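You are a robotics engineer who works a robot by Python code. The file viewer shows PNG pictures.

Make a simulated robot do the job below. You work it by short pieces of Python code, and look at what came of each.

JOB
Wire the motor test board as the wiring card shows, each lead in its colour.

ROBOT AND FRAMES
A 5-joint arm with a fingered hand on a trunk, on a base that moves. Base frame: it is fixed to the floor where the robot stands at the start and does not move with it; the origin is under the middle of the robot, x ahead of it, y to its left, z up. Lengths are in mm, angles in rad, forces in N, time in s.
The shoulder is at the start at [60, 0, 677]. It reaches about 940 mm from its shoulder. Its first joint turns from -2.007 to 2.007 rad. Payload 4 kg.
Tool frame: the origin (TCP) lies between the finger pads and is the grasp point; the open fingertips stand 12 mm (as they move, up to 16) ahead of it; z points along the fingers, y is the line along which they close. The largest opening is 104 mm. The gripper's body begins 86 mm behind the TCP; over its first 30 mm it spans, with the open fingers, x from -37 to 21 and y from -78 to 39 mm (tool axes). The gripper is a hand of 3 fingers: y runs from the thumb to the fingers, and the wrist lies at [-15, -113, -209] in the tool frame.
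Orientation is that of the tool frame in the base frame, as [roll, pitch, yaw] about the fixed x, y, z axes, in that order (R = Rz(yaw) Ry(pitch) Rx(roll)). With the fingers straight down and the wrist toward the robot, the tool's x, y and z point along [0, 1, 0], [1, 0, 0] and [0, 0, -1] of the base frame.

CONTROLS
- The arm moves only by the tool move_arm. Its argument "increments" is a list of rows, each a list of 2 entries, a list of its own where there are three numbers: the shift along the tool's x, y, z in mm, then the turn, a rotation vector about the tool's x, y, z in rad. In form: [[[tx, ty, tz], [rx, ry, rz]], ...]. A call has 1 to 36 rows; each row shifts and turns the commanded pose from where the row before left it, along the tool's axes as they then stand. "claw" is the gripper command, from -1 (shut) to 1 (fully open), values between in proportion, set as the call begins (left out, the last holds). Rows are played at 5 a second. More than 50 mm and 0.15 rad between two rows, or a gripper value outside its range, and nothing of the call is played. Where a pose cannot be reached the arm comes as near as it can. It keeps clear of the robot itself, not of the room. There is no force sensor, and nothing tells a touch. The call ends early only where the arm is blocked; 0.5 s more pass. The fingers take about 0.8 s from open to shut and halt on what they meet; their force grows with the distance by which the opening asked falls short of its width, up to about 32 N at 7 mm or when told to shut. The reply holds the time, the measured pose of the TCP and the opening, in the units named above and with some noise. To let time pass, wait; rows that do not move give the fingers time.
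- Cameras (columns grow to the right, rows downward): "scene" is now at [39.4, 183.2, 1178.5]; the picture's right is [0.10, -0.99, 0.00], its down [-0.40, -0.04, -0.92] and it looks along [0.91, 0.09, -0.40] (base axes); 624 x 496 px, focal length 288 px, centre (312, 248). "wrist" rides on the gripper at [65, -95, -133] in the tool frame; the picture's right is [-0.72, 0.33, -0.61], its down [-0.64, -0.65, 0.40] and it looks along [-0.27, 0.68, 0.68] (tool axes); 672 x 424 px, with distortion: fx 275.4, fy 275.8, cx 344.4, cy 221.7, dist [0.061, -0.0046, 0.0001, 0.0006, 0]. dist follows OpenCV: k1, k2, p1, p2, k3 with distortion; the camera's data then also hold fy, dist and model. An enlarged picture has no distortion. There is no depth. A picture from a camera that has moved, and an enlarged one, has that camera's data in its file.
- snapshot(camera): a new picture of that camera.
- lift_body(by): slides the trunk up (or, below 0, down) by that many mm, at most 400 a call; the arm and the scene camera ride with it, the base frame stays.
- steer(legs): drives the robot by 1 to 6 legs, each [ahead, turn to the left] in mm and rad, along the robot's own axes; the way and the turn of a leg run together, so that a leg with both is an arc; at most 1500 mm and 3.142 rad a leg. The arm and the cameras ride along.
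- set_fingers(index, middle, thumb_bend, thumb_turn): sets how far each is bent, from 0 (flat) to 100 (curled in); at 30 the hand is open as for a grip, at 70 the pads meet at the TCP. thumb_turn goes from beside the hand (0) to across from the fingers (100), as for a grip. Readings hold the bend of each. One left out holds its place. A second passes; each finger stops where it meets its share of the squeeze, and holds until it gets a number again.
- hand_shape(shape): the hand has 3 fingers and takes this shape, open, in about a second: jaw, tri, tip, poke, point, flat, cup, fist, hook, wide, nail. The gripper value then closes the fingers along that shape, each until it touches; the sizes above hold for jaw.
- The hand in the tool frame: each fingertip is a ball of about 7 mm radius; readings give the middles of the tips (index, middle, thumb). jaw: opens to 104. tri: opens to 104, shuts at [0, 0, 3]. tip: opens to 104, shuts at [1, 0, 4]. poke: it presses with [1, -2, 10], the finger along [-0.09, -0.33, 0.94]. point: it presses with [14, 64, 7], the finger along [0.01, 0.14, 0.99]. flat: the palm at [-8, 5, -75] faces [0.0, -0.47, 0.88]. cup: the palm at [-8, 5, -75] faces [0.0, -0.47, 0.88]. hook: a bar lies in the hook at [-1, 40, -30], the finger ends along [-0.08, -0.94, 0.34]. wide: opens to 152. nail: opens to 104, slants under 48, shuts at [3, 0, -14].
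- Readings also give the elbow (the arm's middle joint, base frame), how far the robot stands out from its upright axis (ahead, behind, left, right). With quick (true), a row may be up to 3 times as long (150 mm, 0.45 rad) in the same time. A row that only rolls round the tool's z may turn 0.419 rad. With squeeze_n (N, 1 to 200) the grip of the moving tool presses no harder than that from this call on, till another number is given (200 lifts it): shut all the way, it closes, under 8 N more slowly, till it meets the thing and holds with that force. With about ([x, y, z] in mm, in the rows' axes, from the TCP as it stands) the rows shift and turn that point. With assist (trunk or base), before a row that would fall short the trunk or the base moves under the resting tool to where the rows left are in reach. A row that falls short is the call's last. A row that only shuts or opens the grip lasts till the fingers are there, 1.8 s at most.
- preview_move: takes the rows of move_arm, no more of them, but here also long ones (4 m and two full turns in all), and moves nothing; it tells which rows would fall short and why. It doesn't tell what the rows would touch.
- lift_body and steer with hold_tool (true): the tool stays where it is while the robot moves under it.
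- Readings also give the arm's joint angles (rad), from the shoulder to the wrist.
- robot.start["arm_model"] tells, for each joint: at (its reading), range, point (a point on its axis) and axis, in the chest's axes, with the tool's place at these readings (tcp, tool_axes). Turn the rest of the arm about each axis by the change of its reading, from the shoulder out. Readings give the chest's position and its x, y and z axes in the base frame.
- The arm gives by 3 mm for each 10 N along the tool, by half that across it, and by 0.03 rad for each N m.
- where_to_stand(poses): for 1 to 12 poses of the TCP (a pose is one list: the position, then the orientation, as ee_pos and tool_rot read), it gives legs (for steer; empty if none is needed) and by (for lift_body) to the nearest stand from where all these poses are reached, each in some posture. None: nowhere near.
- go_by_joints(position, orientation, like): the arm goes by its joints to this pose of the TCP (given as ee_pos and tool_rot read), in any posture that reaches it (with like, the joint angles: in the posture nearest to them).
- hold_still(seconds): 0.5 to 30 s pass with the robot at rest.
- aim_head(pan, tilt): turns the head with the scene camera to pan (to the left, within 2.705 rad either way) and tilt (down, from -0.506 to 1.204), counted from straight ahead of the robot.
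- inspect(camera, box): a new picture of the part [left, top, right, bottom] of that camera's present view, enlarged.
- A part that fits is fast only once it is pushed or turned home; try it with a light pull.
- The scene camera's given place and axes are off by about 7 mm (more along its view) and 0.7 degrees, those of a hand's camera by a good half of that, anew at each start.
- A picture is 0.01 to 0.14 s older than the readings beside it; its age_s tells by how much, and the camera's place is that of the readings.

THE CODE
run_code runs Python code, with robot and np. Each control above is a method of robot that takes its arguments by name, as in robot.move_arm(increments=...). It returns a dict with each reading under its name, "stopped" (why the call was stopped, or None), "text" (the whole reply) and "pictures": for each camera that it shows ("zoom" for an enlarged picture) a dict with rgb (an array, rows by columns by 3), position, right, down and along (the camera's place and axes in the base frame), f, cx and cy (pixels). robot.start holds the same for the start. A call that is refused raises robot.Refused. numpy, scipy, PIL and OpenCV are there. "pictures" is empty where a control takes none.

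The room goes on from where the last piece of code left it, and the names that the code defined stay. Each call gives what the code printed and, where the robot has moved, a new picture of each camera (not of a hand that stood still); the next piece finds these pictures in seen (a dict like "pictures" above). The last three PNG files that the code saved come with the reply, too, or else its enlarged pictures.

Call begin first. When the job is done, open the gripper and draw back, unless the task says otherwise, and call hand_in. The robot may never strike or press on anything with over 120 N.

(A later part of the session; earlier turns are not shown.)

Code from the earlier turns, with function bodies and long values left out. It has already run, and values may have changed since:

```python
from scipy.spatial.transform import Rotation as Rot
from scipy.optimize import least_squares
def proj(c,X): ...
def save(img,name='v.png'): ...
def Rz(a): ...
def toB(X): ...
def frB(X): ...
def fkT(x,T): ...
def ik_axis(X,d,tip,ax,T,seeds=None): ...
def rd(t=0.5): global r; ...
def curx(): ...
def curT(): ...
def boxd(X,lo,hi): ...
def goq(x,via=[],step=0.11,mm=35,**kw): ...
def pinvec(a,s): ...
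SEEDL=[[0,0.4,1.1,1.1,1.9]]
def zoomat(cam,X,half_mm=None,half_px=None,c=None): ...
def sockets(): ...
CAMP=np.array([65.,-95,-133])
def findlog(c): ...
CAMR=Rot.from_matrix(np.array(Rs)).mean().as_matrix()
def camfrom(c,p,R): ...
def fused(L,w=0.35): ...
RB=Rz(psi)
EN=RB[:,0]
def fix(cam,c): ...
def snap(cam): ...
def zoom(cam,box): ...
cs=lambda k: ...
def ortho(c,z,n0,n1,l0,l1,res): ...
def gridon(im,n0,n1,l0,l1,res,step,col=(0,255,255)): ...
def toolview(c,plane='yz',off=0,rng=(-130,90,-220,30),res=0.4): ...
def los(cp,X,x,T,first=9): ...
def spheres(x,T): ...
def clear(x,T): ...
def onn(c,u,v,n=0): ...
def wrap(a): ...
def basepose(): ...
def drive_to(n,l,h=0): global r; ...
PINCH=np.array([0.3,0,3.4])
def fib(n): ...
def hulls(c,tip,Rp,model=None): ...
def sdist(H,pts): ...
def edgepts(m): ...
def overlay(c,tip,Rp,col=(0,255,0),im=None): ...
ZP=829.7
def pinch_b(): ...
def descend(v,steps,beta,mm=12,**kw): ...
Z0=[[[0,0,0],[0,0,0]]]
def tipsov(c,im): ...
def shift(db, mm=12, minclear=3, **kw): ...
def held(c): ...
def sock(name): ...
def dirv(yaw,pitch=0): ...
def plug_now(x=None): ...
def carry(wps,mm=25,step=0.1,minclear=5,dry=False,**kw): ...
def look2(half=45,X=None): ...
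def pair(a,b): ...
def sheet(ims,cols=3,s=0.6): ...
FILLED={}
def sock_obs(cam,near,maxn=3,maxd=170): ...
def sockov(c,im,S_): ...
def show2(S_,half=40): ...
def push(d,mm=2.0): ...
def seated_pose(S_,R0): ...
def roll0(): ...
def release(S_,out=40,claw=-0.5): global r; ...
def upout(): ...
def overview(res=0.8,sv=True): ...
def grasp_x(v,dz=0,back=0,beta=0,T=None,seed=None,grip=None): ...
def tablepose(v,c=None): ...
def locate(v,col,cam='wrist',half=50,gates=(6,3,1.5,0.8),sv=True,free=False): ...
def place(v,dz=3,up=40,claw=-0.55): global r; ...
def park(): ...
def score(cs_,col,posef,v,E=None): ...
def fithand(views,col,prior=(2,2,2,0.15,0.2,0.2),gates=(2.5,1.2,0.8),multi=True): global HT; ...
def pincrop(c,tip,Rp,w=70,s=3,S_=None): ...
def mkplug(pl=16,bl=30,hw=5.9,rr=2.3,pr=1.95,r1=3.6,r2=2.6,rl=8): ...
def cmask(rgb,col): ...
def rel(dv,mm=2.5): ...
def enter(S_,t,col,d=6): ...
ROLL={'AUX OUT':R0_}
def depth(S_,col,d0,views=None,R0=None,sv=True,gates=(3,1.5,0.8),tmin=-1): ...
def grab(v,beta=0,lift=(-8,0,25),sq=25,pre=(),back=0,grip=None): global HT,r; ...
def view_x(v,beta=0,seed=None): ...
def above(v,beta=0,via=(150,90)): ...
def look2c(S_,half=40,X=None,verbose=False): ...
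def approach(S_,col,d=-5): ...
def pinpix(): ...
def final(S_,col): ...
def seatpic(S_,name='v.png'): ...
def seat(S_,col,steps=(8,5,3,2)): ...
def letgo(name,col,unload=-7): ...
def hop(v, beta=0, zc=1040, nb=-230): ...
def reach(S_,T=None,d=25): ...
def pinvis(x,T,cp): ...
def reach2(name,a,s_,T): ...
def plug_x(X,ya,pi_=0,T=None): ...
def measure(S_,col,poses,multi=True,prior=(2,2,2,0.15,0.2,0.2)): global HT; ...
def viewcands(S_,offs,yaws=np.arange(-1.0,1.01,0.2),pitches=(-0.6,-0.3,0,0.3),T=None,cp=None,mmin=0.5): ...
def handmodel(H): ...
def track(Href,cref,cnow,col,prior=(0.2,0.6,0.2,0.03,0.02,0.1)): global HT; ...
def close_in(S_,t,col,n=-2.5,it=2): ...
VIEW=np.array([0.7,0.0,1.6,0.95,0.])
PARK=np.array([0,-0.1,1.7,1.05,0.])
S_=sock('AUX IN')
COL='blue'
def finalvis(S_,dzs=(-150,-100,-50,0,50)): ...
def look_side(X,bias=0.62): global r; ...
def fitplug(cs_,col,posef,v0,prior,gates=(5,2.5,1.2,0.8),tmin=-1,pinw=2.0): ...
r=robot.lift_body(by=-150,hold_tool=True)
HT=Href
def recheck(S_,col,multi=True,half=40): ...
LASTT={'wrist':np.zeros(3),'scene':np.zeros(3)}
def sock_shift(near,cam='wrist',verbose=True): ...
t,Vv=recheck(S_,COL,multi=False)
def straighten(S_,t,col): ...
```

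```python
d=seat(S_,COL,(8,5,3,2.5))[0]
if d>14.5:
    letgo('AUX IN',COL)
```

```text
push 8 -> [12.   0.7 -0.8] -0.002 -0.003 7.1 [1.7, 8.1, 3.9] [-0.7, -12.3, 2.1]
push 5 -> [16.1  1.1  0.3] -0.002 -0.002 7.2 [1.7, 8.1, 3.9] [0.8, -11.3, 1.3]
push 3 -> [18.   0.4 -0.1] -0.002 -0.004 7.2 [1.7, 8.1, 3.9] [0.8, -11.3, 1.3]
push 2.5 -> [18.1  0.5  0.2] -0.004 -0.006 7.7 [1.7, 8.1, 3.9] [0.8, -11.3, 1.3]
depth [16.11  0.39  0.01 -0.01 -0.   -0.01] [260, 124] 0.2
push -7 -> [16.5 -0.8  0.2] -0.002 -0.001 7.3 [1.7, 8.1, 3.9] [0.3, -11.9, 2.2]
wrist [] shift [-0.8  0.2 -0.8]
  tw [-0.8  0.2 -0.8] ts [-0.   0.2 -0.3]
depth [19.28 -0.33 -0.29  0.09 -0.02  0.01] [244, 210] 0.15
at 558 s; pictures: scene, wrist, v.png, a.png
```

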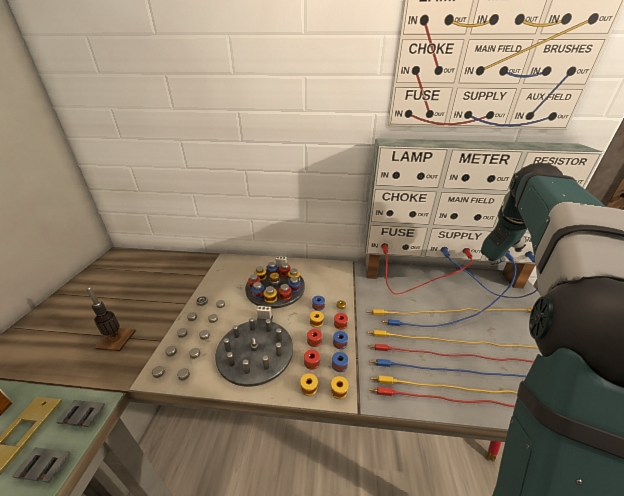

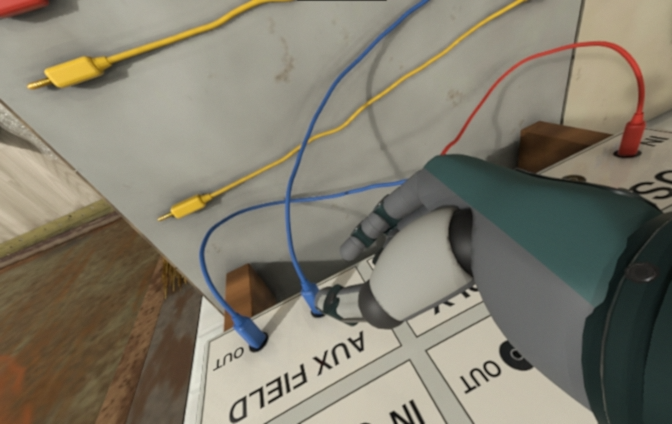

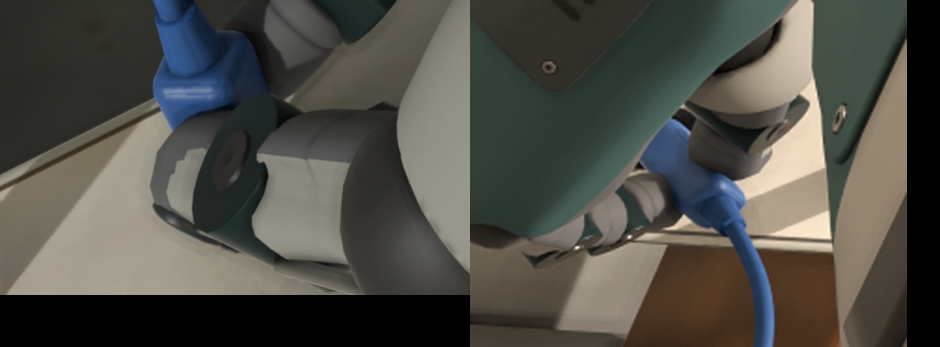

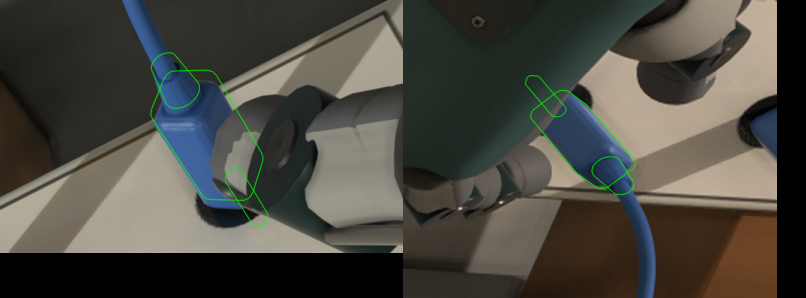

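```python
upout()
r=robot.lift_body(by=100);rd()
goq(PARK,minclear=30);drive_to(-728,-150,0)
goq(VIEW,minclear=30);ov=overview()
def checkseat(name,cam='scene'):
    S_=sock(name);ts=sock_shift(S_,cam,False);c=zoomat(cam,frB(S_+[-18,0,0]),half_mm=40);c['position']=c['position']-RB@ts
    v,cnt,rms=fitplug([c],FILLED[name],seated_pose(S_,ROLL.get(name,np.eye(3))),[16,0,0,0,0,0],[4,0.1,0.1,0.15,0.005,0.005],(3,1.5,0.8),0.35)
    print(name,'depth %.1f'%v[0],cnt,round(rms,2));return c
ROLL['SUPPLY IN']=Rot.from_rotvec([0.8,0,0]).as_matrix()
for nm in FILLED: checkseat(nm)
```

```text
base [-726.493 -149.888   -0.008] z 976.8
SUPPLY IN depth 15.8 [139] 0.18
AUX OUT depth 16.5 [160] 0.13
SUPPLY OUT depth 16.6 [142] 0.14
FUSE IN depth 16.8 [157] 0.18
AUX IN depth 17.3 [159] 0.19
at 582 s; pictures: scene, wrist, v.png
```

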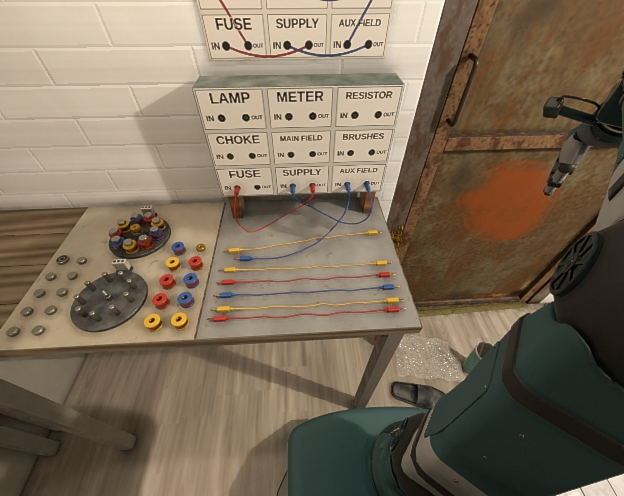

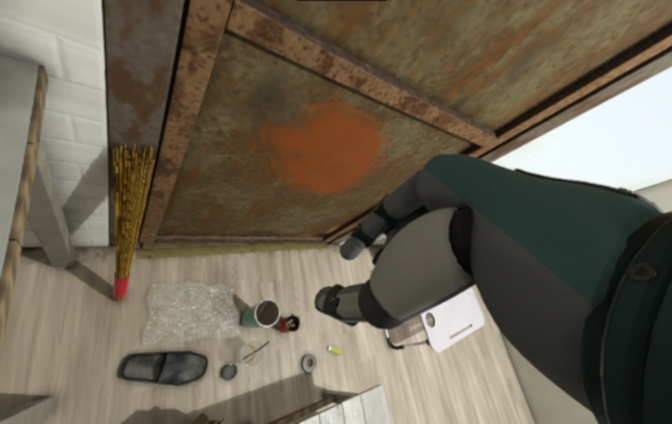

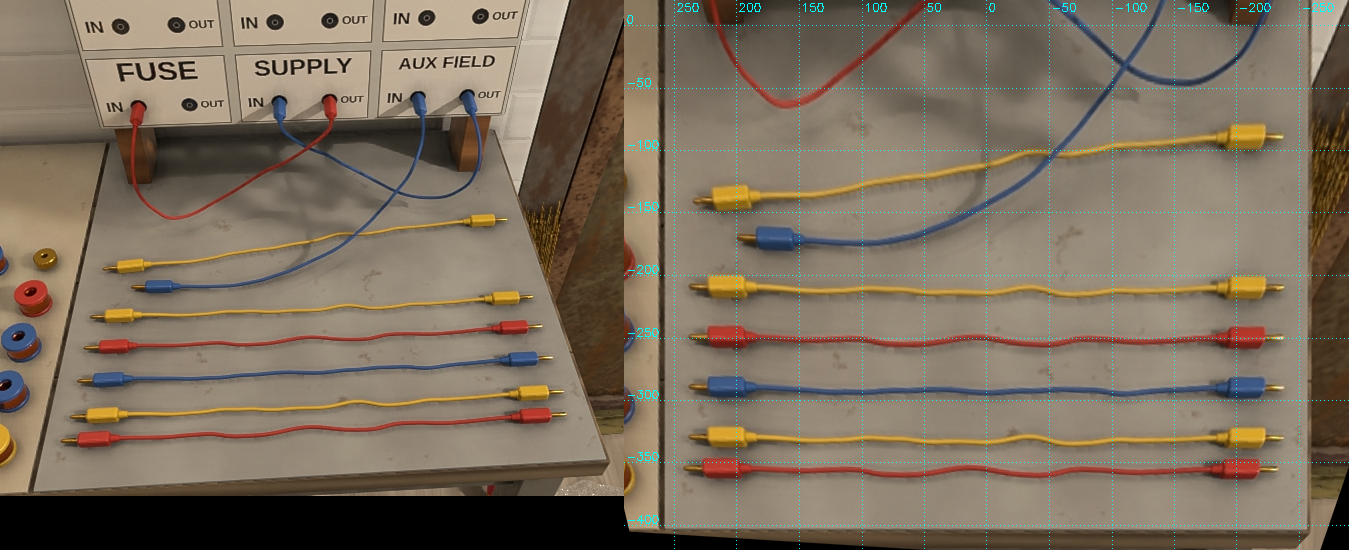

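```python
B4=np.radians(3.5)
v,c=locate(np.array([-89,-207,-np.pi/2,ZP]),'yellow','scene',sv=False)
r=robot.move_arm(increments=Z0,claw=-0.58)
x,e,a,s_=grasp_x(v,0,0,B4);print(x,a,s_)
goq(grasp_x(v,45,45,B4,seed=x)[0],via=[grasp_x(v,200,140,B4,seed=x)[0],grasp_x(v,55,110,B4,seed=x)[0]],minclear=10)
v,c=locate(v,'yellow');w0=snap('wrist')
```

```text
plug scene [ -89.506 -206.156   -1.552  829.7  ] [351] 0.19
[ 0.093  0.443  1.929  0.057 -0.15 ] 5.594192837454036 -1
plug wrist [ -89.978 -207.618   -1.552  829.7  ] [493] 0.21
at 587 s; pictures: scene, wrist, v.png
```

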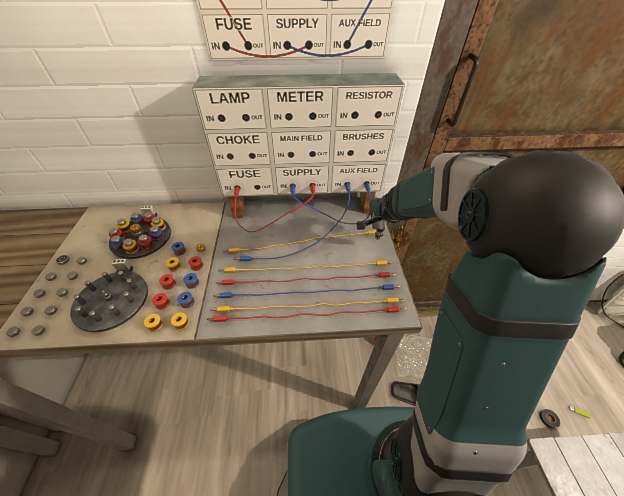

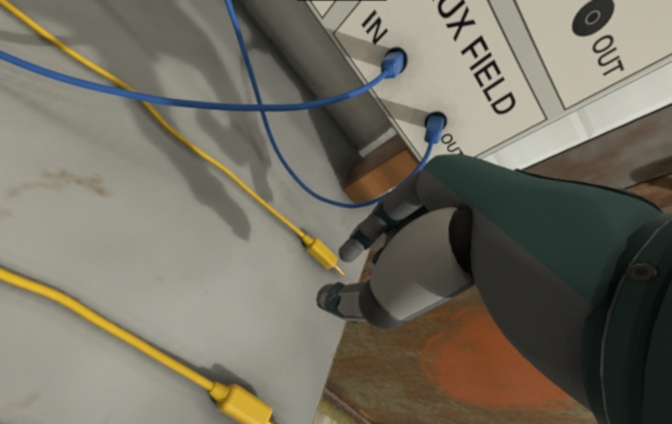

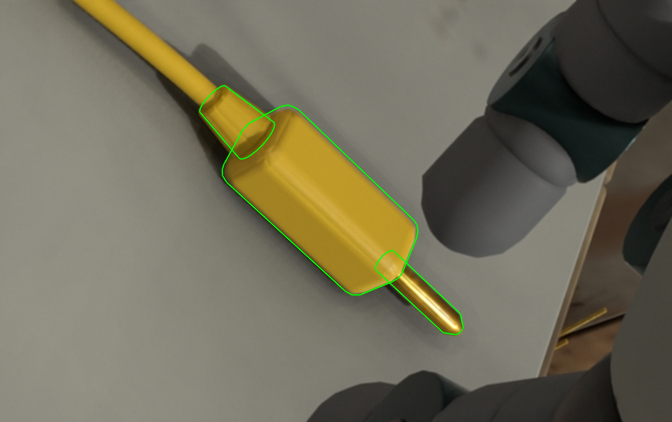

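```python
grab(v,B4,lift=(0,0,10),sq=18,pre=[(21,30)],grip=33)
vp=np.array([-173,-207,-np.pi/2-0.03,ZP])
descend(vp,[(10,0),(1.5,0)],0,grip=33)
r=robot.move_arm(increments=Z0,claw=-0.6);rd()
descend(vp,[(25,0),(55,25)],0);vY1R,c=locate(vp,'yellow',sv=False)
v,c=locate(np.array([-171,168,np.pi/2-0.05,ZP]),'blue','scene',sv=False)
hop(v);v,c=locate(v,'blue',free=True)
```

```text
pinch [ -89.4 -205.5  837.3] err [0.6 0.1 0.2] ee err [ 0.7  0.2 -0.1]
pinch [ -89.2 -205.9  834.4] err [ 0.8 -0.3  1.3] ee err [ 1.6 -0.8  1.8]
shut 3.6 [2.4, 8.5, 4.0] [-0.5, -10.6, 2.8] [ -89.3 -205.7  834.4]
lifted 3.3 axis [-0.994  0.001  0.106]
pinch [-173.6 -205.3  835. ] err [-0.7 -0.3  0.4] ee err [-0.5 -0.2  0.3]
pinch [-198.3 -198.4  886.6] err [-0.6  0.8 -1.5] ee err [-0.3  1.1 -1.9]
plug wrist [-173.456 -207.107   -1.52   829.7  ] [426] 0.23
plug scene [-170.692  169.12     1.535  829.7  ] [378] 0.2
grasp [-0.51  0.44  2.02 -0.09  0.7 ] e 0.0 tilt 26.7 side 1 (15.7, 'table', 1)
plug wrist [-170.681  168.036    1.532  829.657   -0.072    0.002] [538] 0.13
at 608 s; pictures: scene, wrist, v.png
```

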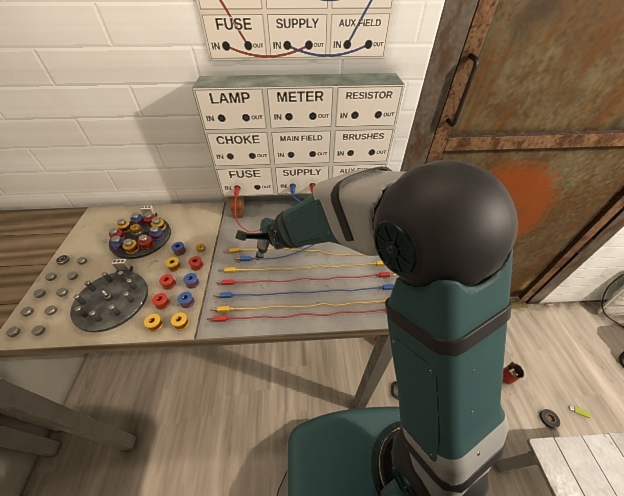

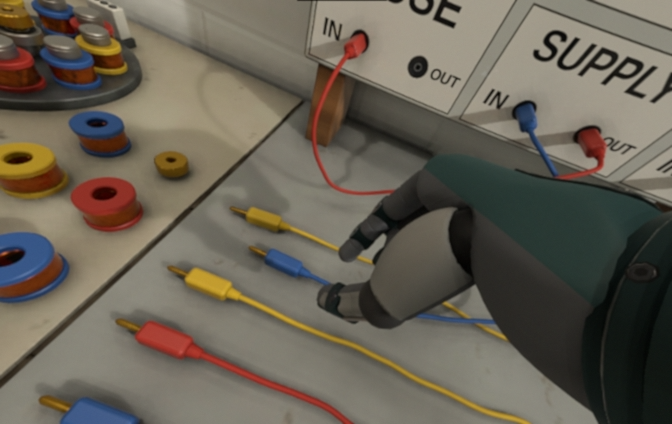

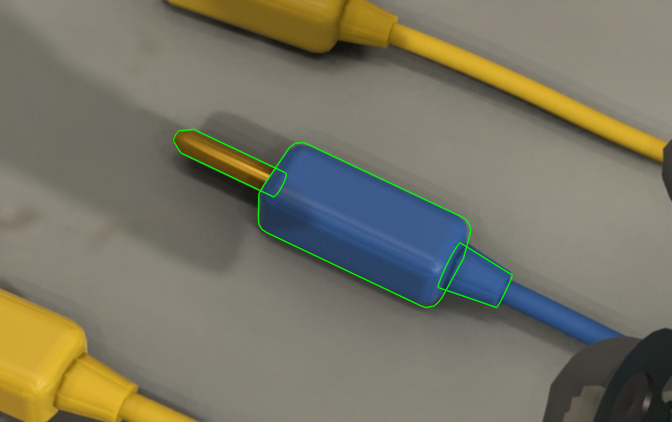

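```python
def reyaw(v,vp,col,up=8,beta=0,back=0,claw=-0.6):
    global r
    grab(v[:4],beta,lift=(0,0,up),sq=18,back=back)
    descend(vp,[(up,0),(2,0)],0)
    r=robot.move_arm(increments=Z0,claw=claw);rd()
    descend(vp,[(25,0)],0);goq(view_x(vp),minclear=5)
    v,c=locate(vp,col,gates=(10,6,3,1.5,0.8),half=55,sv=False);print('tilt now',grasp_x(v)[2:]);return v,c
v,c=reyaw(v,np.array([-174,166,1.3,ZP]),'blue');save(overlay(c,*tablepose(v)))
```

```text
pinch [-170.7  161.3  837.2] err [0.2 0.3 0.1] ee err [-0.9  0.4  0.1]
pinch [-172.5  160.6  833.9] err [-1.5 -0.4  0.8] ee err [-2.4  0.2  2.2]
shut 8.2 [4.3, 8.8, 4.0] [-1.7, -10.7, 2.2] [-172.5  160.6  833.8]
lifted 8.9 axis [ 0.893 -0.     0.451]
pinch [-176.   159.8  835.4] err [-0.1  0.5  0.3] ee err [-0.5  0.5  0.6]
pinch [-175.9  158.2  858.8] err [-0.  -1.1  0.7] ee err [-1.  -2.1  1.1]
plug wrist [-174.846  165.721    1.528  829.7  ] [425] 0.16
tilt now (27.01376964992489, 1)
at 621 s; pictures: scene, wrist, v.png
```

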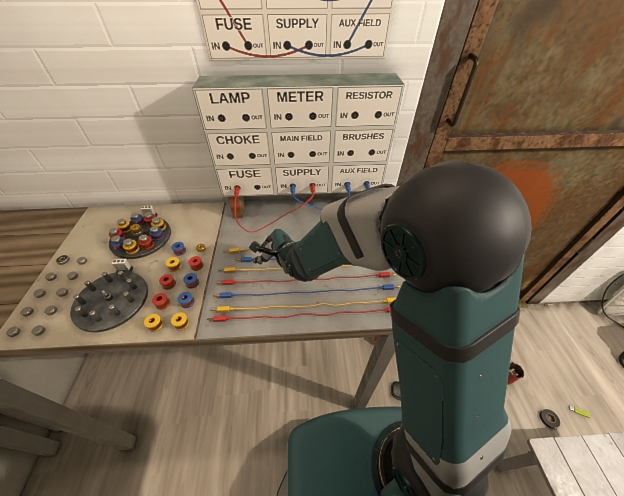

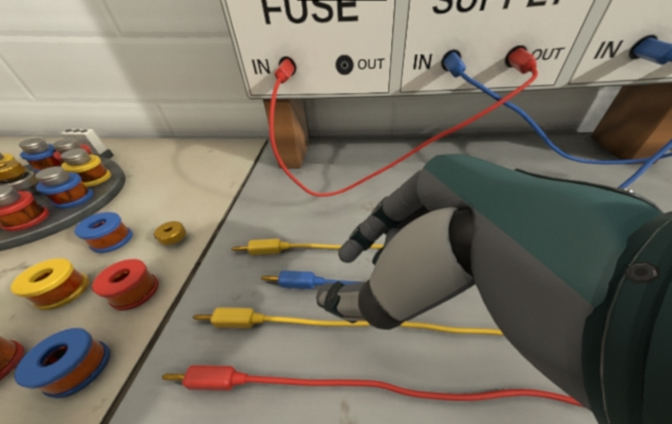

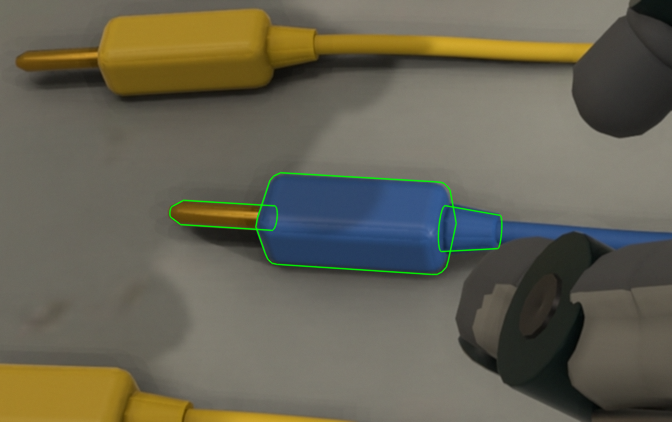

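```python
CAMBOX=np.array([CAMP+CAMR@np.array([a,b,c_]) for a in (-13,13) for b in (-13,13) for c_ in (1,-27)]);print(CAMBOX.min(0),CAMBOX.max(0))
def camgap(name,a,T=None,H=None):
    T=T or curT()
    if H is None: ax=pinvec(a,1);tip=ax*38+[0,-1,4]
    else: tip,ax=H[0],H[1][:,0]
    x,e=ik_axis(frB(sock(name)+[19.5,0,0]),EN,tip,ax,T,SEEDL);p,R=fkT(x,T);B=toB(p+CAMBOX@R.T)
    pts=[B[i]*(1-s)+B[j]*s for i in range(8) for j in range(8) for s in np.linspace(0,1,6)]
    return round(min(boxd(q,[0,-240,916],[80,240,1214]) for q in pts),1),B[B[:,0].argmax()].round()
for a in (22,25,28,31): print(a,camgap('BRUSHES OUT',a),camgap('FUSE OUT',a),camgap('LAMP OUT',a))
print(grasp_x(v,0,0,np.radians(3))[2:])
```

```text
[  47.051 -126.188 -164.549] [  89.928  -81.593 -119.09 ]
22 (np.float64(7.6), array([   8., -211., 1223.])) (np.float64(0.0), array([   8.,   81., 1118.])) (np.float64(100.6), array([   1.,   78., 1315.]))
25 (np.float64(10.0), array([  -0., -213., 1224.])) (np.float64(0.3), array([  -0.,   75., 1117.])) (np.float64(102.6), array([  -0.,   75., 1317.]))
28 (np.float64(13.6), array([  -8., -215., 1225.])) (np.float64(8.5), array([  -8.,   69., 1115.])) (np.float64(101.7), array([  -8.,   69., 1315.]))
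31 (np.float64(19.8), array([ -17., -217., 1225.])) (np.float64(16.7), array([ -17.,   63., 1113.])) (np.float64(100.7), array([ -17.,   63., 1313.]))
(28.768871443273092, 1)
at 621 s; pictures: none, as the robot has not moved
```

```python
B3=np.radians(3)
goq(view_x(v,B3),minclear=5);v,c=locate(v,'blue',sv=False)
grab(v,B3,lift=(-10,0,40),grip=39)
S_=sock('BRUSHES OUT');COL='blue'
carry([([-200,150,960],1.3),([-210,0,1060],0.9),([-130,-150,1090],0.7)],settle=0);look_side(frB(S_+[-30,0,0]),0.4)
LASTT['wrist']=np.array([-0.8,-0.5,-0.8])
V=measure(S_,COL,[(S_+[-45,15,35],0.8,0),(S_+[-25,0,12],0.4,0)])
print(camgap('BRUSHES OUT',0,H=HT),reach(S_))
```

```text
plug wrist [-174.696  165.191    1.529  829.7  ] [522] 0.16
pinch [-176.3  156.8  837.5] err [-1.2 -0.4  0.4] ee err [-2.5 -0.8  0.6]
pinch [-175.1  157.6  834. ] err [-0.1  0.4  0.9] ee err [-0.8  0.9  0.6]
shut 5.9 [0.9, 10.6, 4.1] [-0.1, -11.2, 3.4] [-174.8  157.8  833.9]
lifted 5.9 axis [ 0.878 -0.     0.479]
  tw [-0.7  0.1 -1. ] ts [ 0.   0.3 -0.3]
  tw [-0.3 -0.4 -0.5] ts [ 0.   0.3 -0.3]
fit [ 0.01  -0.881  0.258  0.023 -0.019  0.04 ] [568, 375, 349, 333] 0.22 tip [32.5 -1.6 24.5] axis [ 0.888 -0.039  0.459] tilt 27.3 cam front -14.4
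(np.float64(13.5), array([  -3., -219., 1227.])) (array([0.11, 0.49, 1.17, 1.13, 1.78]), np.float64(0.0), (12.9, 'board', 7))
at 641 s; pictures: scene, wrist, b.png
```

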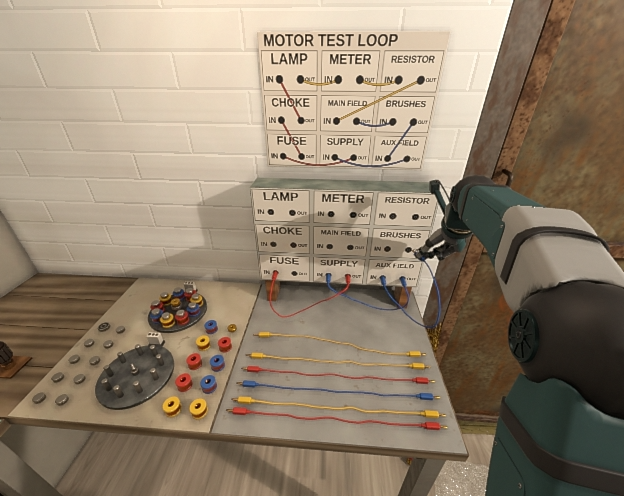

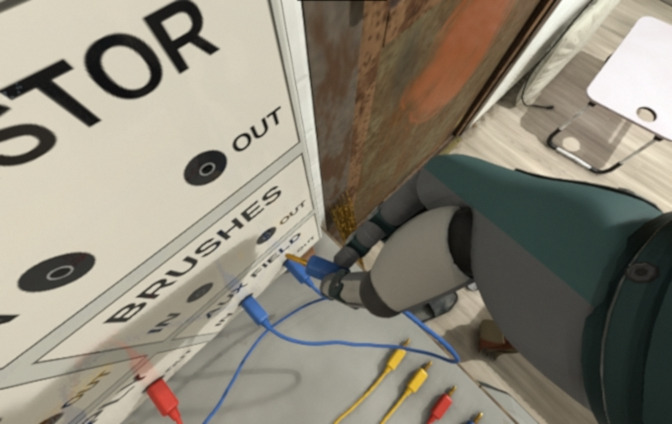

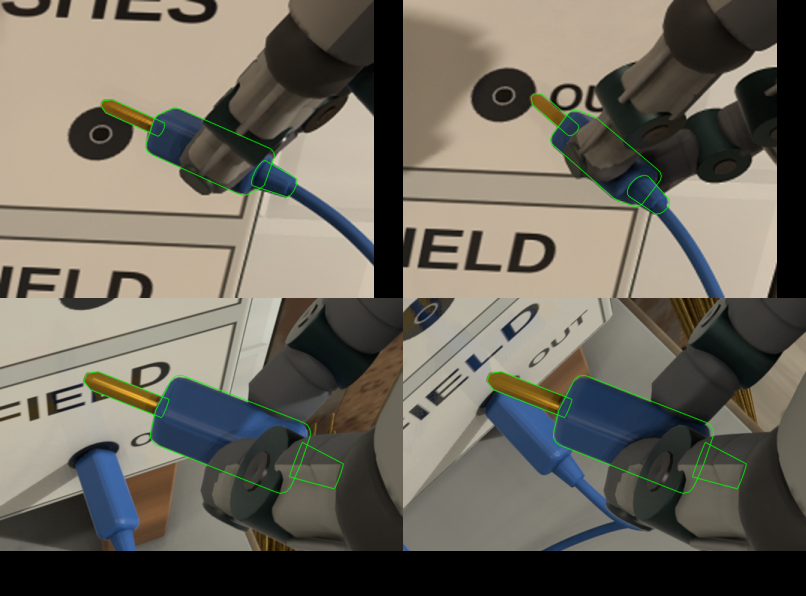

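```python
def to_hole(S_,col,ya=0.2,pi_=0.0):
    t=LASTT['wrist'].copy()
    carry([(S_+t+[-18,0,2],ya,pi_),(S_+t+[-5,0,0],ya,pi_)],mm=7,minclear=2)
    t,Vv=recheck(S_,col)
    for k in range(2):
        off=plug_now()[0]-S_-t
        if k and np.hypot(*off[1:])<1.0: break
        rel(np.array([-1.8,0,0])-off,mm=1.5);t,Vv=recheck(S_,col,multi=False)
    return t,Vv
t,Vv=to_hole(S_,COL,0.2)
```

```text
tw [-0.3 -0.4 -0.7] ts [ 0.   0.3 -0.4]
fit [-0.092  0.435  0.516 -0.066  0.007 -0.033] [417, 205] 0.21 tip [32.5 -0.7 24.2] axis [ 0.884 -0.006  0.466] tilt 27.8 cam front -18.7
tip-sock [-4.4 -1.1 -1.1] [ 0.176 -0.029]
  tw [-0.2 -0.1 -1.1] ts [ 0.   0.3 -0.3]
fit [-0.097  0.014 -0.151 -0.009  0.006 -0.009] [453, 215] 0.23 tip [32.2 -0.4 24.5] axis [0.882 0.003 0.472] tilt 28.2 cam front -20.5
tip-sock [-2.6  0.1  0.6] [ 0.172 -0.038]
at 644 s; pictures: scene, wrist, v.png
```

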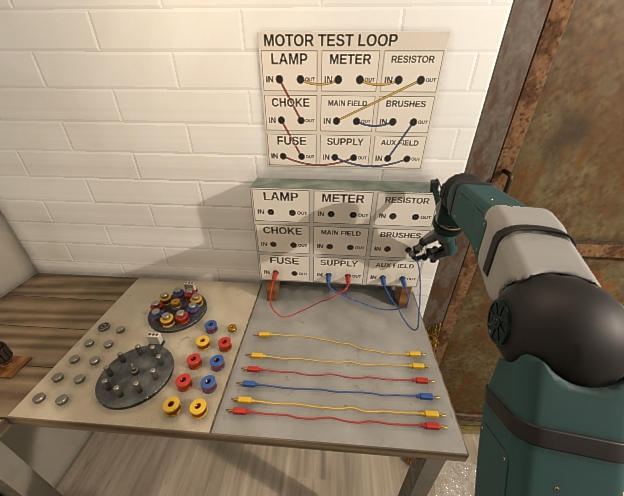

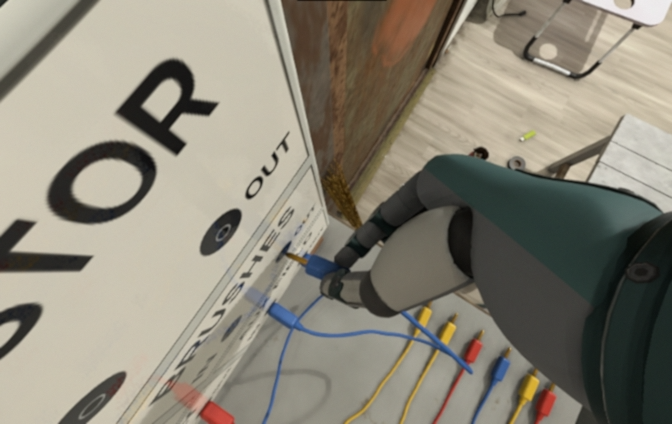

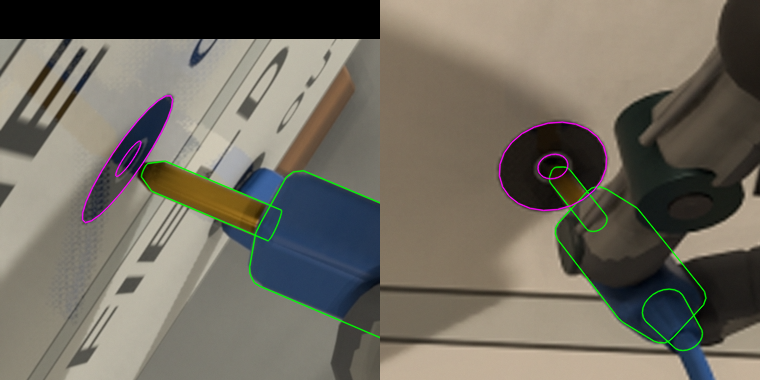

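```python
def finish(name,col,t):
    S_=sock(name)
    d=straighten(S_,t,col)[0]
    if d<3.0: print('NOT ENTERED');return False
    d=seat(S_,col,(8,5,3,2.3))[0]
    if d<14.3: print('NOT HOME');return False
    letgo(name,col);return True
finish('BRUSHES OUT',COL,t)
```

```text
entered [6.8 0.4 0.4] [-0.001 -0.   ] 5.8
depth [ 6.22 -0.04 -0.33 -0.   -0.02 -0.02] [379, 105] 0.26
push 8 -> [12.2 -1.3  0.2] -0.004 -0.002 5.7 [1.7, 9.2, 3.8] [0.4, -11.2, 2.0]
push 5 -> [17.3 -0.8 -0.1] -0.003 -0.002 6.2 [1.7, 9.2, 3.8] [0.4, -11.2, 2.0]
push 3 -> [18.3 -0.4 -0.6] -0.002 -0.004 5.8 [1.7, 9.2, 3.8] [0.4, -11.2, 2.0]
push 2.3 -> [18.9 -0.6  0.6] -0.0 -0.002 5.4 [1.7, 9.2, 3.8] [0.4, -11.2, 2.0]
depth [15.97 -0.04  0.31  0.05  0.02 -0.  ] [134, 113] 0.24
push -7 -> [16.6 -0.7 -0. ] 0.0 0.004 5.3 [1.7, 9.2, 3.8] [2.1, -10.5, 3.0]
  tw [-1.2  0.  -0.1] ts [ 0.   0.3 -0.3]
depth [15.51 -0.18 -0.03  0.    0.01 -0.  ] [277, 116] 0.17
at 659 s; pictures: scene, wrist, v.png, a.png
```

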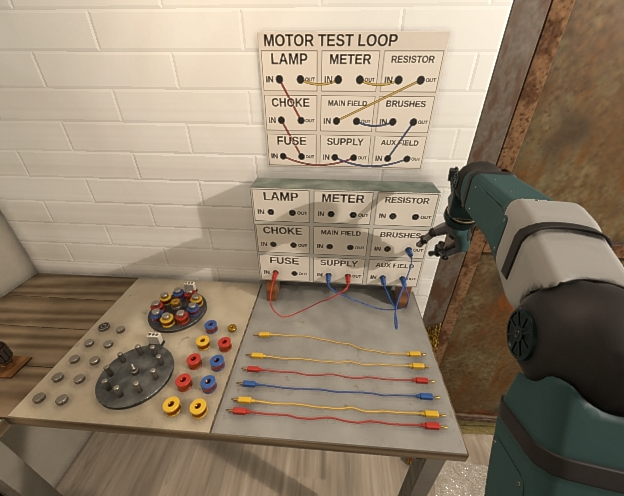

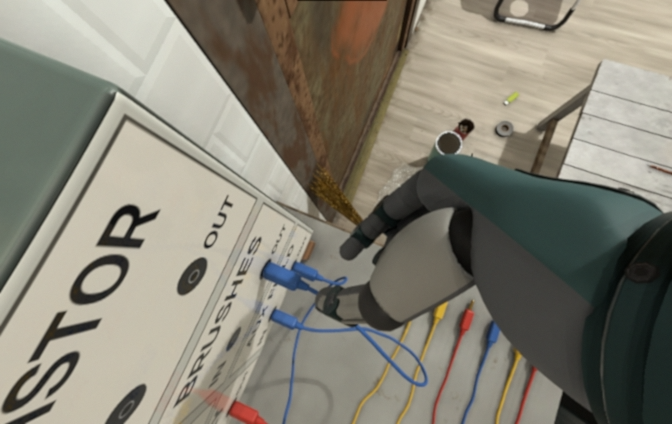

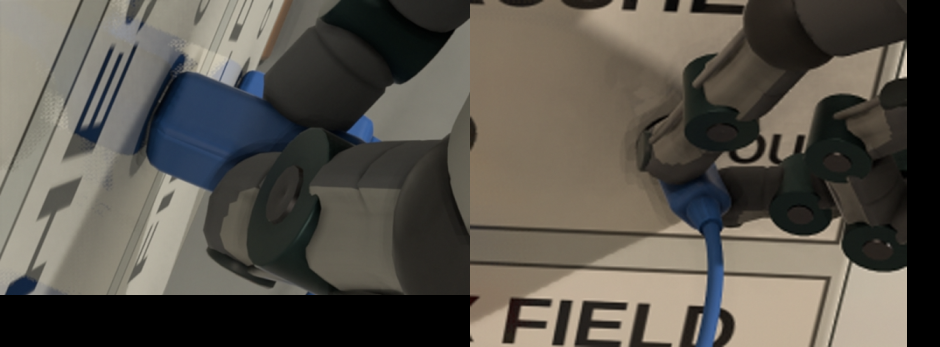

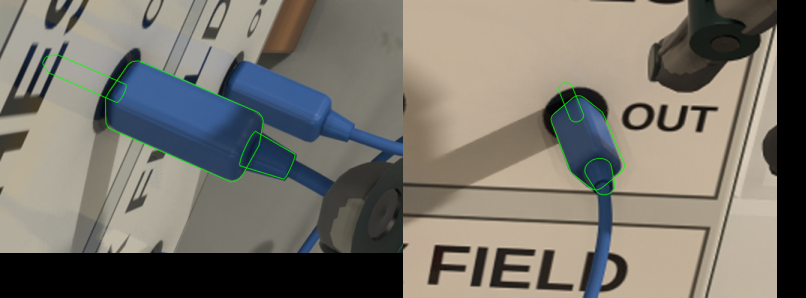

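```python
def upout():
    p0,ya,pi_=plug_now(curx())
    carry([([p0[0]-25,p0[1],p0[2]+35],ya,pi_),([min(p0[0]-60,-190),p0[1],max(p0[2]+60,1120)],ya,pi_)],mm=35,settle=0)
upout();goq(VIEW,minclear=30);ov=overview()
```

```text
at 666 s; pictures: scene, wrist, v.png
```

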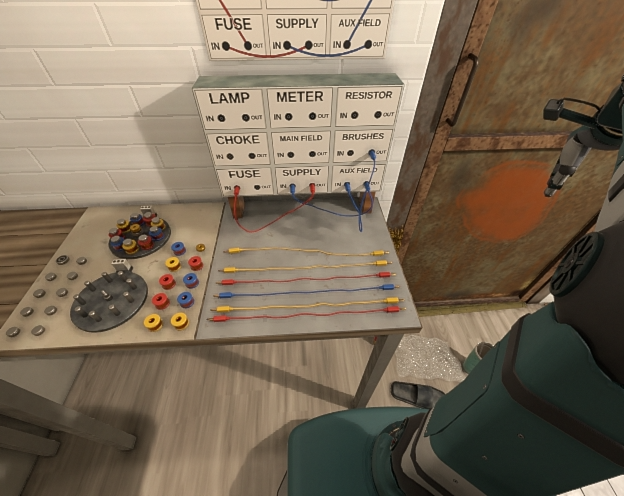

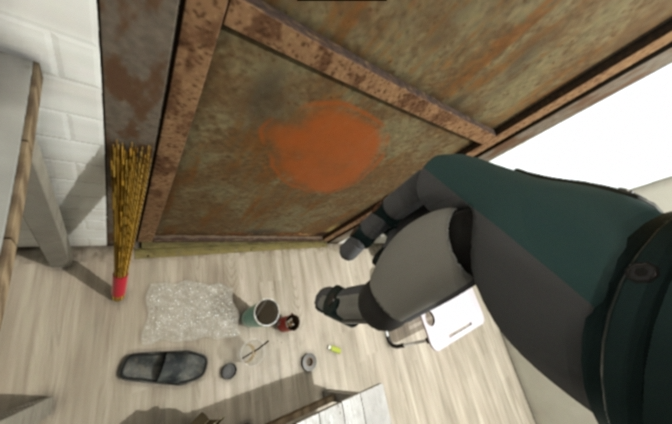

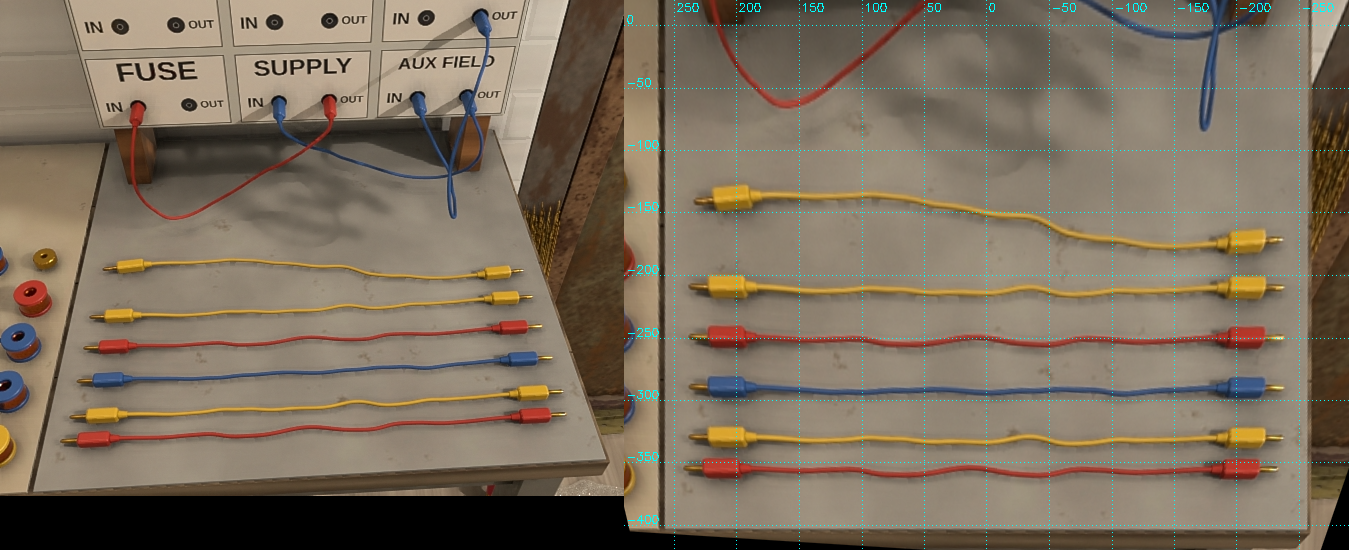

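```python
v,c=locate(np.array([-139,204,1.65,ZP]),'yellow','scene',sv=False)
r=robot.move_arm(increments=Z0,claw=-0.58)
goq(PARK,minclear=30,settle=0)
hop(v,B3);v,c=locate(v,'yellow',sv=False)
grab(v,B3,lift=(0,0,10),sq=18,pre=[(22,20)],grip=34)
vp=np.array([-174,206,np.pi/2,ZP])
descend(vp,[(10,0),(1.5,0)],0,grip=34)
r=robot.move_arm(increments=Z0,claw=-0.6);rd()
descend(vp,[(25,0),(40,30)],0);vY1L,c=locate(vp,'yellow',sv=False)
def park():
    T=curT();b=toB(fkT(curx(),T)[0])
    if b[2]<1000: shift([min(0,-290-b[0]),0,30],mm=30,settle=0);b=toB(fkT(curx(),T)[0]);shift([0,0,1080-b[2]],mm=35,settle=0)
    goq(PARK,minclear=25)
park();drive_to(-728,110,0);look_side(frB([-200,-100,900]),0.3)
v=np.array([-250,-207,-np.pi/2,ZP]);hop(v,nb=-320);v,c=locate(v,'red',free=True)
```

```text
plug scene [-138.269  203.647    1.667  829.7  ] [388] 0.18
grasp [-0.54  0.55  1.83 -0.02  0.55] e 0.01 tilt 21.7 side 1 (15.0, 'table', 8)
plug wrist [-138.717  202.886    1.668  829.7  ] [553] 0.16
pinch [-138.3  199.7  836. ] err [ 0.1 -0.2 -1.1] ee err [ 0.7  0.2 -2.7]
pinch [-137.8  199.9  835.2] err [0.6 0.  2.1] ee err [1.2 0.5 0.8]
shut 5.8 [0.4, 8.4, 4.5] [1.3, -13.1, 3.5] [-138.2  200.   834.5]
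lifted 5.9 axis [ 0.927 -0.002  0.374]
pinch [-174.3  203.4  834.9] err [-0.3  0.4  0.3] ee err [ 0.6  0.3 -0.7]
pinch [-204.2  199.8  871.5] err [-0.2  0.8 -1.6] ee err [-0.1  1.  -2.7]
plug wrist [-176.949  207.466    1.619  829.7  ] [525] 0.19
base [-726.181  107.291    0.   ] z 978.1
grasp [ 0.61  0.3   2.24 -0.21 -0.79] e 0.01 tilt 31.4 side -1 (14.3, 'table', 1)
plug wrist [-247.6   -210.214   -1.569  829.67     0.057   -0.004] [402] 0.17
at 712 s; pictures: scene, wrist, v.png
```

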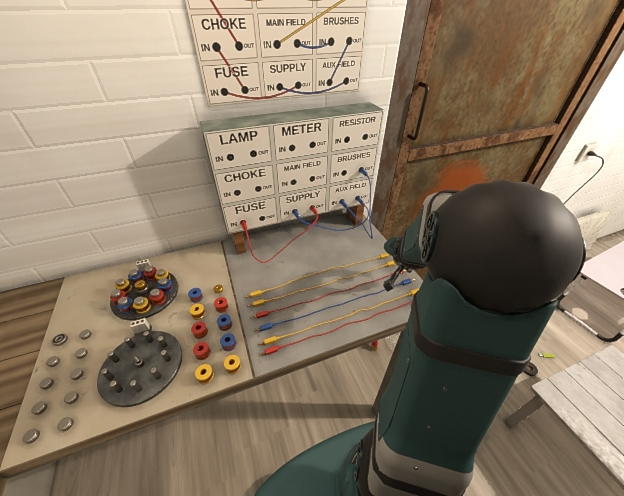

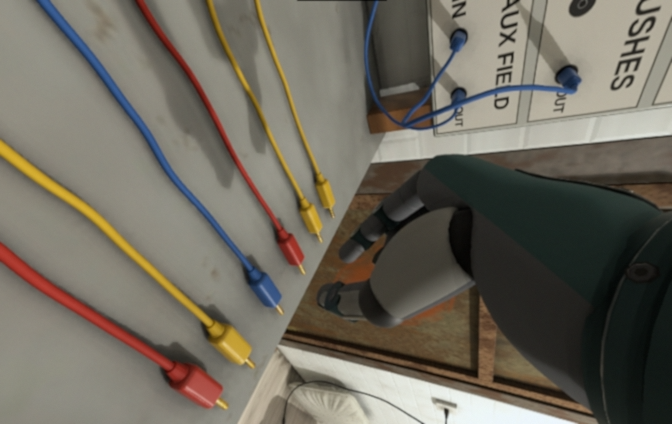

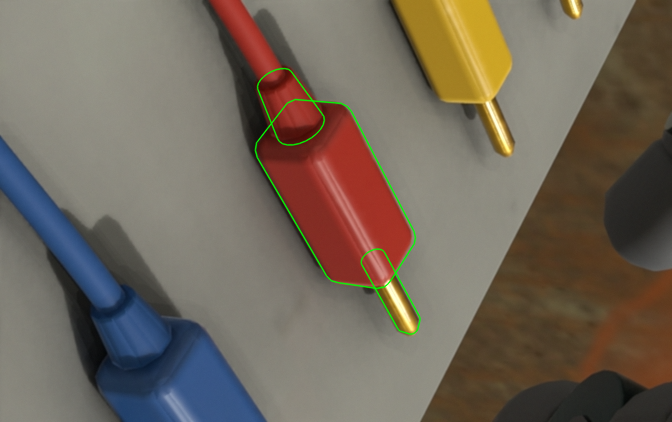

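```python
v=np.array([-249.2,-207.5,-1.569,ZP])
grab(v,0,lift=(-10,5,45),grip=38.5)
S_=sock('CHOKE IN');COL='red'
carry([([-280,-170,1000],-1.2),([-240,0,1110],-0.7),([-150,150,1110],-0.3),(S_+[-45,0,20],-0.1)]);look_side(frB(S_+[-30,0,0]),0.5)
finalvis(S_,(-100,-50,0,50))
Vv=look2c(S_,45);fithand(Vv,COL)
save(pair(*[sockov(c,overlay(c,*held(c)),S_) for c in Vv]))
```

```text
pinch [-249.8 -199.4  836. ] err [-0.6  0.6 -1.1] ee err [-0.7  0.7 -2.5]
pinch [-248.8 -199.7  834.1] err [0.4 0.3 1. ] ee err [0.1 0.9 0. ]
shut 4.3 [1.1, 9.7, 4.9] [0.1, -10.0, 3.2] [-248.7 -200.   834.4]
lifted 3.8 axis [-0.852 -0.001  0.523]
 dz -100 1.0 [-0.54  0.11  0.84] (array([-0.19,  0.67,  0.57,  1.46, -1.72]), np.float64(0.01), (13.0, 'board', 0))
 dz -50 0.8 [-0.5   0.15  0.86] (array([-0.19,  0.58,  0.88,  1.24, -1.72]), np.float64(0.01), (13.0, 'board', 0))
 dz 0 0.5 [-0.46  0.18  0.87] (array([-0.19,  0.55,  1.07,  1.09, -1.72]), np.float64(0.01), (13.0, 'board', 0))
 dz 50 0.2 [-0.42  0.21  0.89] (array([-0.19,  0.55,  1.21,  0.95, -1.72]), np.float64(0.01), (13.0, 'board', 0))
  tw [ 0.6 -0.8  1.1] ts [ 0.2  0.5 -0.2]
fit [-1.287 -0.046  1.878 -0.11  -0.087 -0.16 ] [207, 216] 0.2 tip [-31.3  -6.9  21.8] axis [-0.888 -0.155  0.433] tilt 25.7 cam front -131.4
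at 727 s; pictures: scene, wrist, v.png
```

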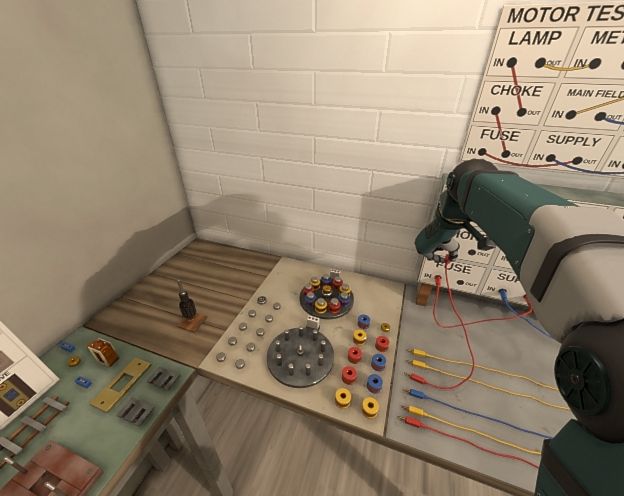

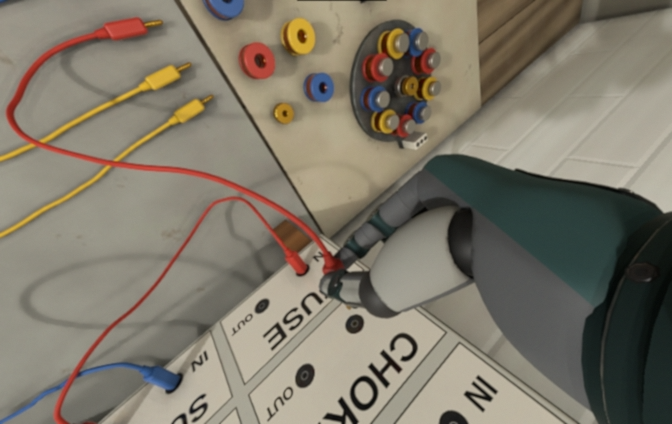

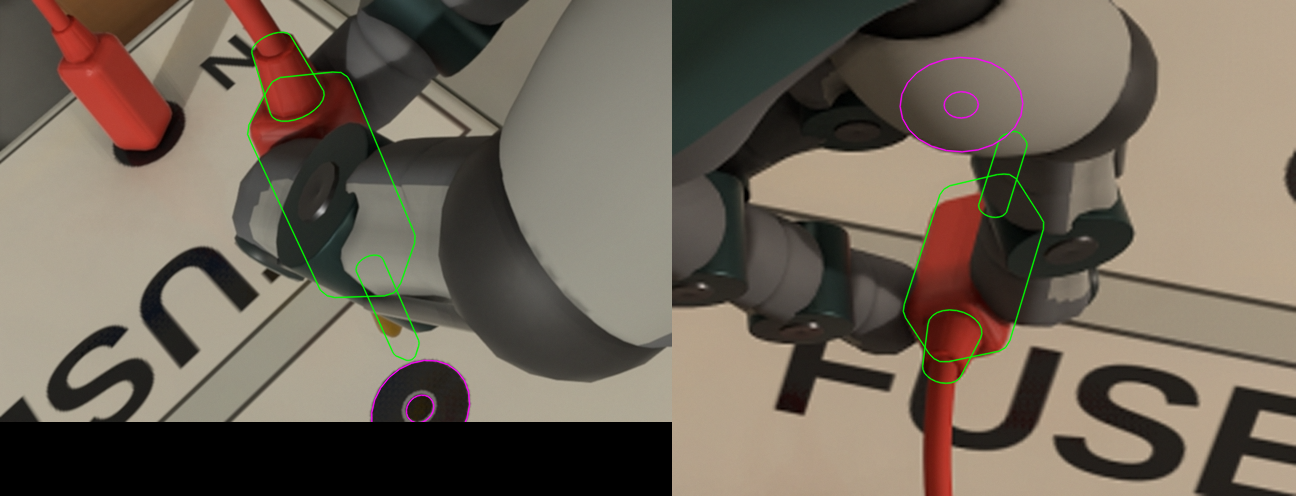

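```python
def fithand2(views,col,tips={},prior=(3,1.5,2,0.2,0.2,0.2),n=2500,top=5,seed=0):
    global HT
    mk,pf=handmodel(HT);prior=np.array(prior,float);rng=np.random.default_rng(seed)
    E=[edgepts(cmask(c['rgb'],col))[::3] for c in views]
    def tipres(v): return np.concatenate([(proj(views[k],pf(v,views[k])[0])[0]-uv)*((pf(v,views[k])[0]-views[k]['position'])@views[k]['along'])/views[k]['f'] for k,uv in tips.items()]) if tips else np.zeros(0)
    cand=rng.normal(size=(n if not tips else 300,6))*prior*0.6
    if tips: cand=np.array([least_squares(lambda v:np.r_[tipres(v)/0.3,(v-s)/prior],s,x_scale=prior,max_nfev=4).x for s in cand])
    sc=np.array([score(views,col,pf,s,E) for s in cand]);best=None
    for i in np.argsort(-sc)[:top]:
        v,cnt,rms=fitplug(views,col,pf,cand[i],prior*0.5,(1.5,0.8));s=score(views,col,pf,v,E)-2*np.minimum(tipres(v)**2,9).sum()
        if best is None or s>best[0]: best=(s,v,cnt,rms)
    s,v,cnt,rms=best;HT=mk(v);ax=HT[1][:,0];print('fit2',round(s,1),v.round(3),cnt,round(rms,2),'tip',HT[0].round(1),'axis',ax.round(3),'tilt %.1f'%np.degrees(np.arcsin(ax[2])),'grip %.1f'%((HT[0]-PINCH)@ax))
fithand2(Vv,COL,tips={0:np.array([395,334.])})
save(pair(*[sockov(c,overlay(c,*held(c)),S_) for c in Vv]));print(r['width'],r['fingertips'])
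```

```text
fit2 24.4 [-1.757 -0.893  0.658 -0.186  0.061  0.098] [195, 226] 0.19 tip [-28.9  -4.3  23.2] axis [-0.859 -0.073  0.508] tilt 30.5 grip 35.4
4.4 [[1.8, 10.1, 5.1], [-8.7, -2.2, -58.6], [1.8, -11.6, 2.8]]
at 727 s; pictures: v.png
```

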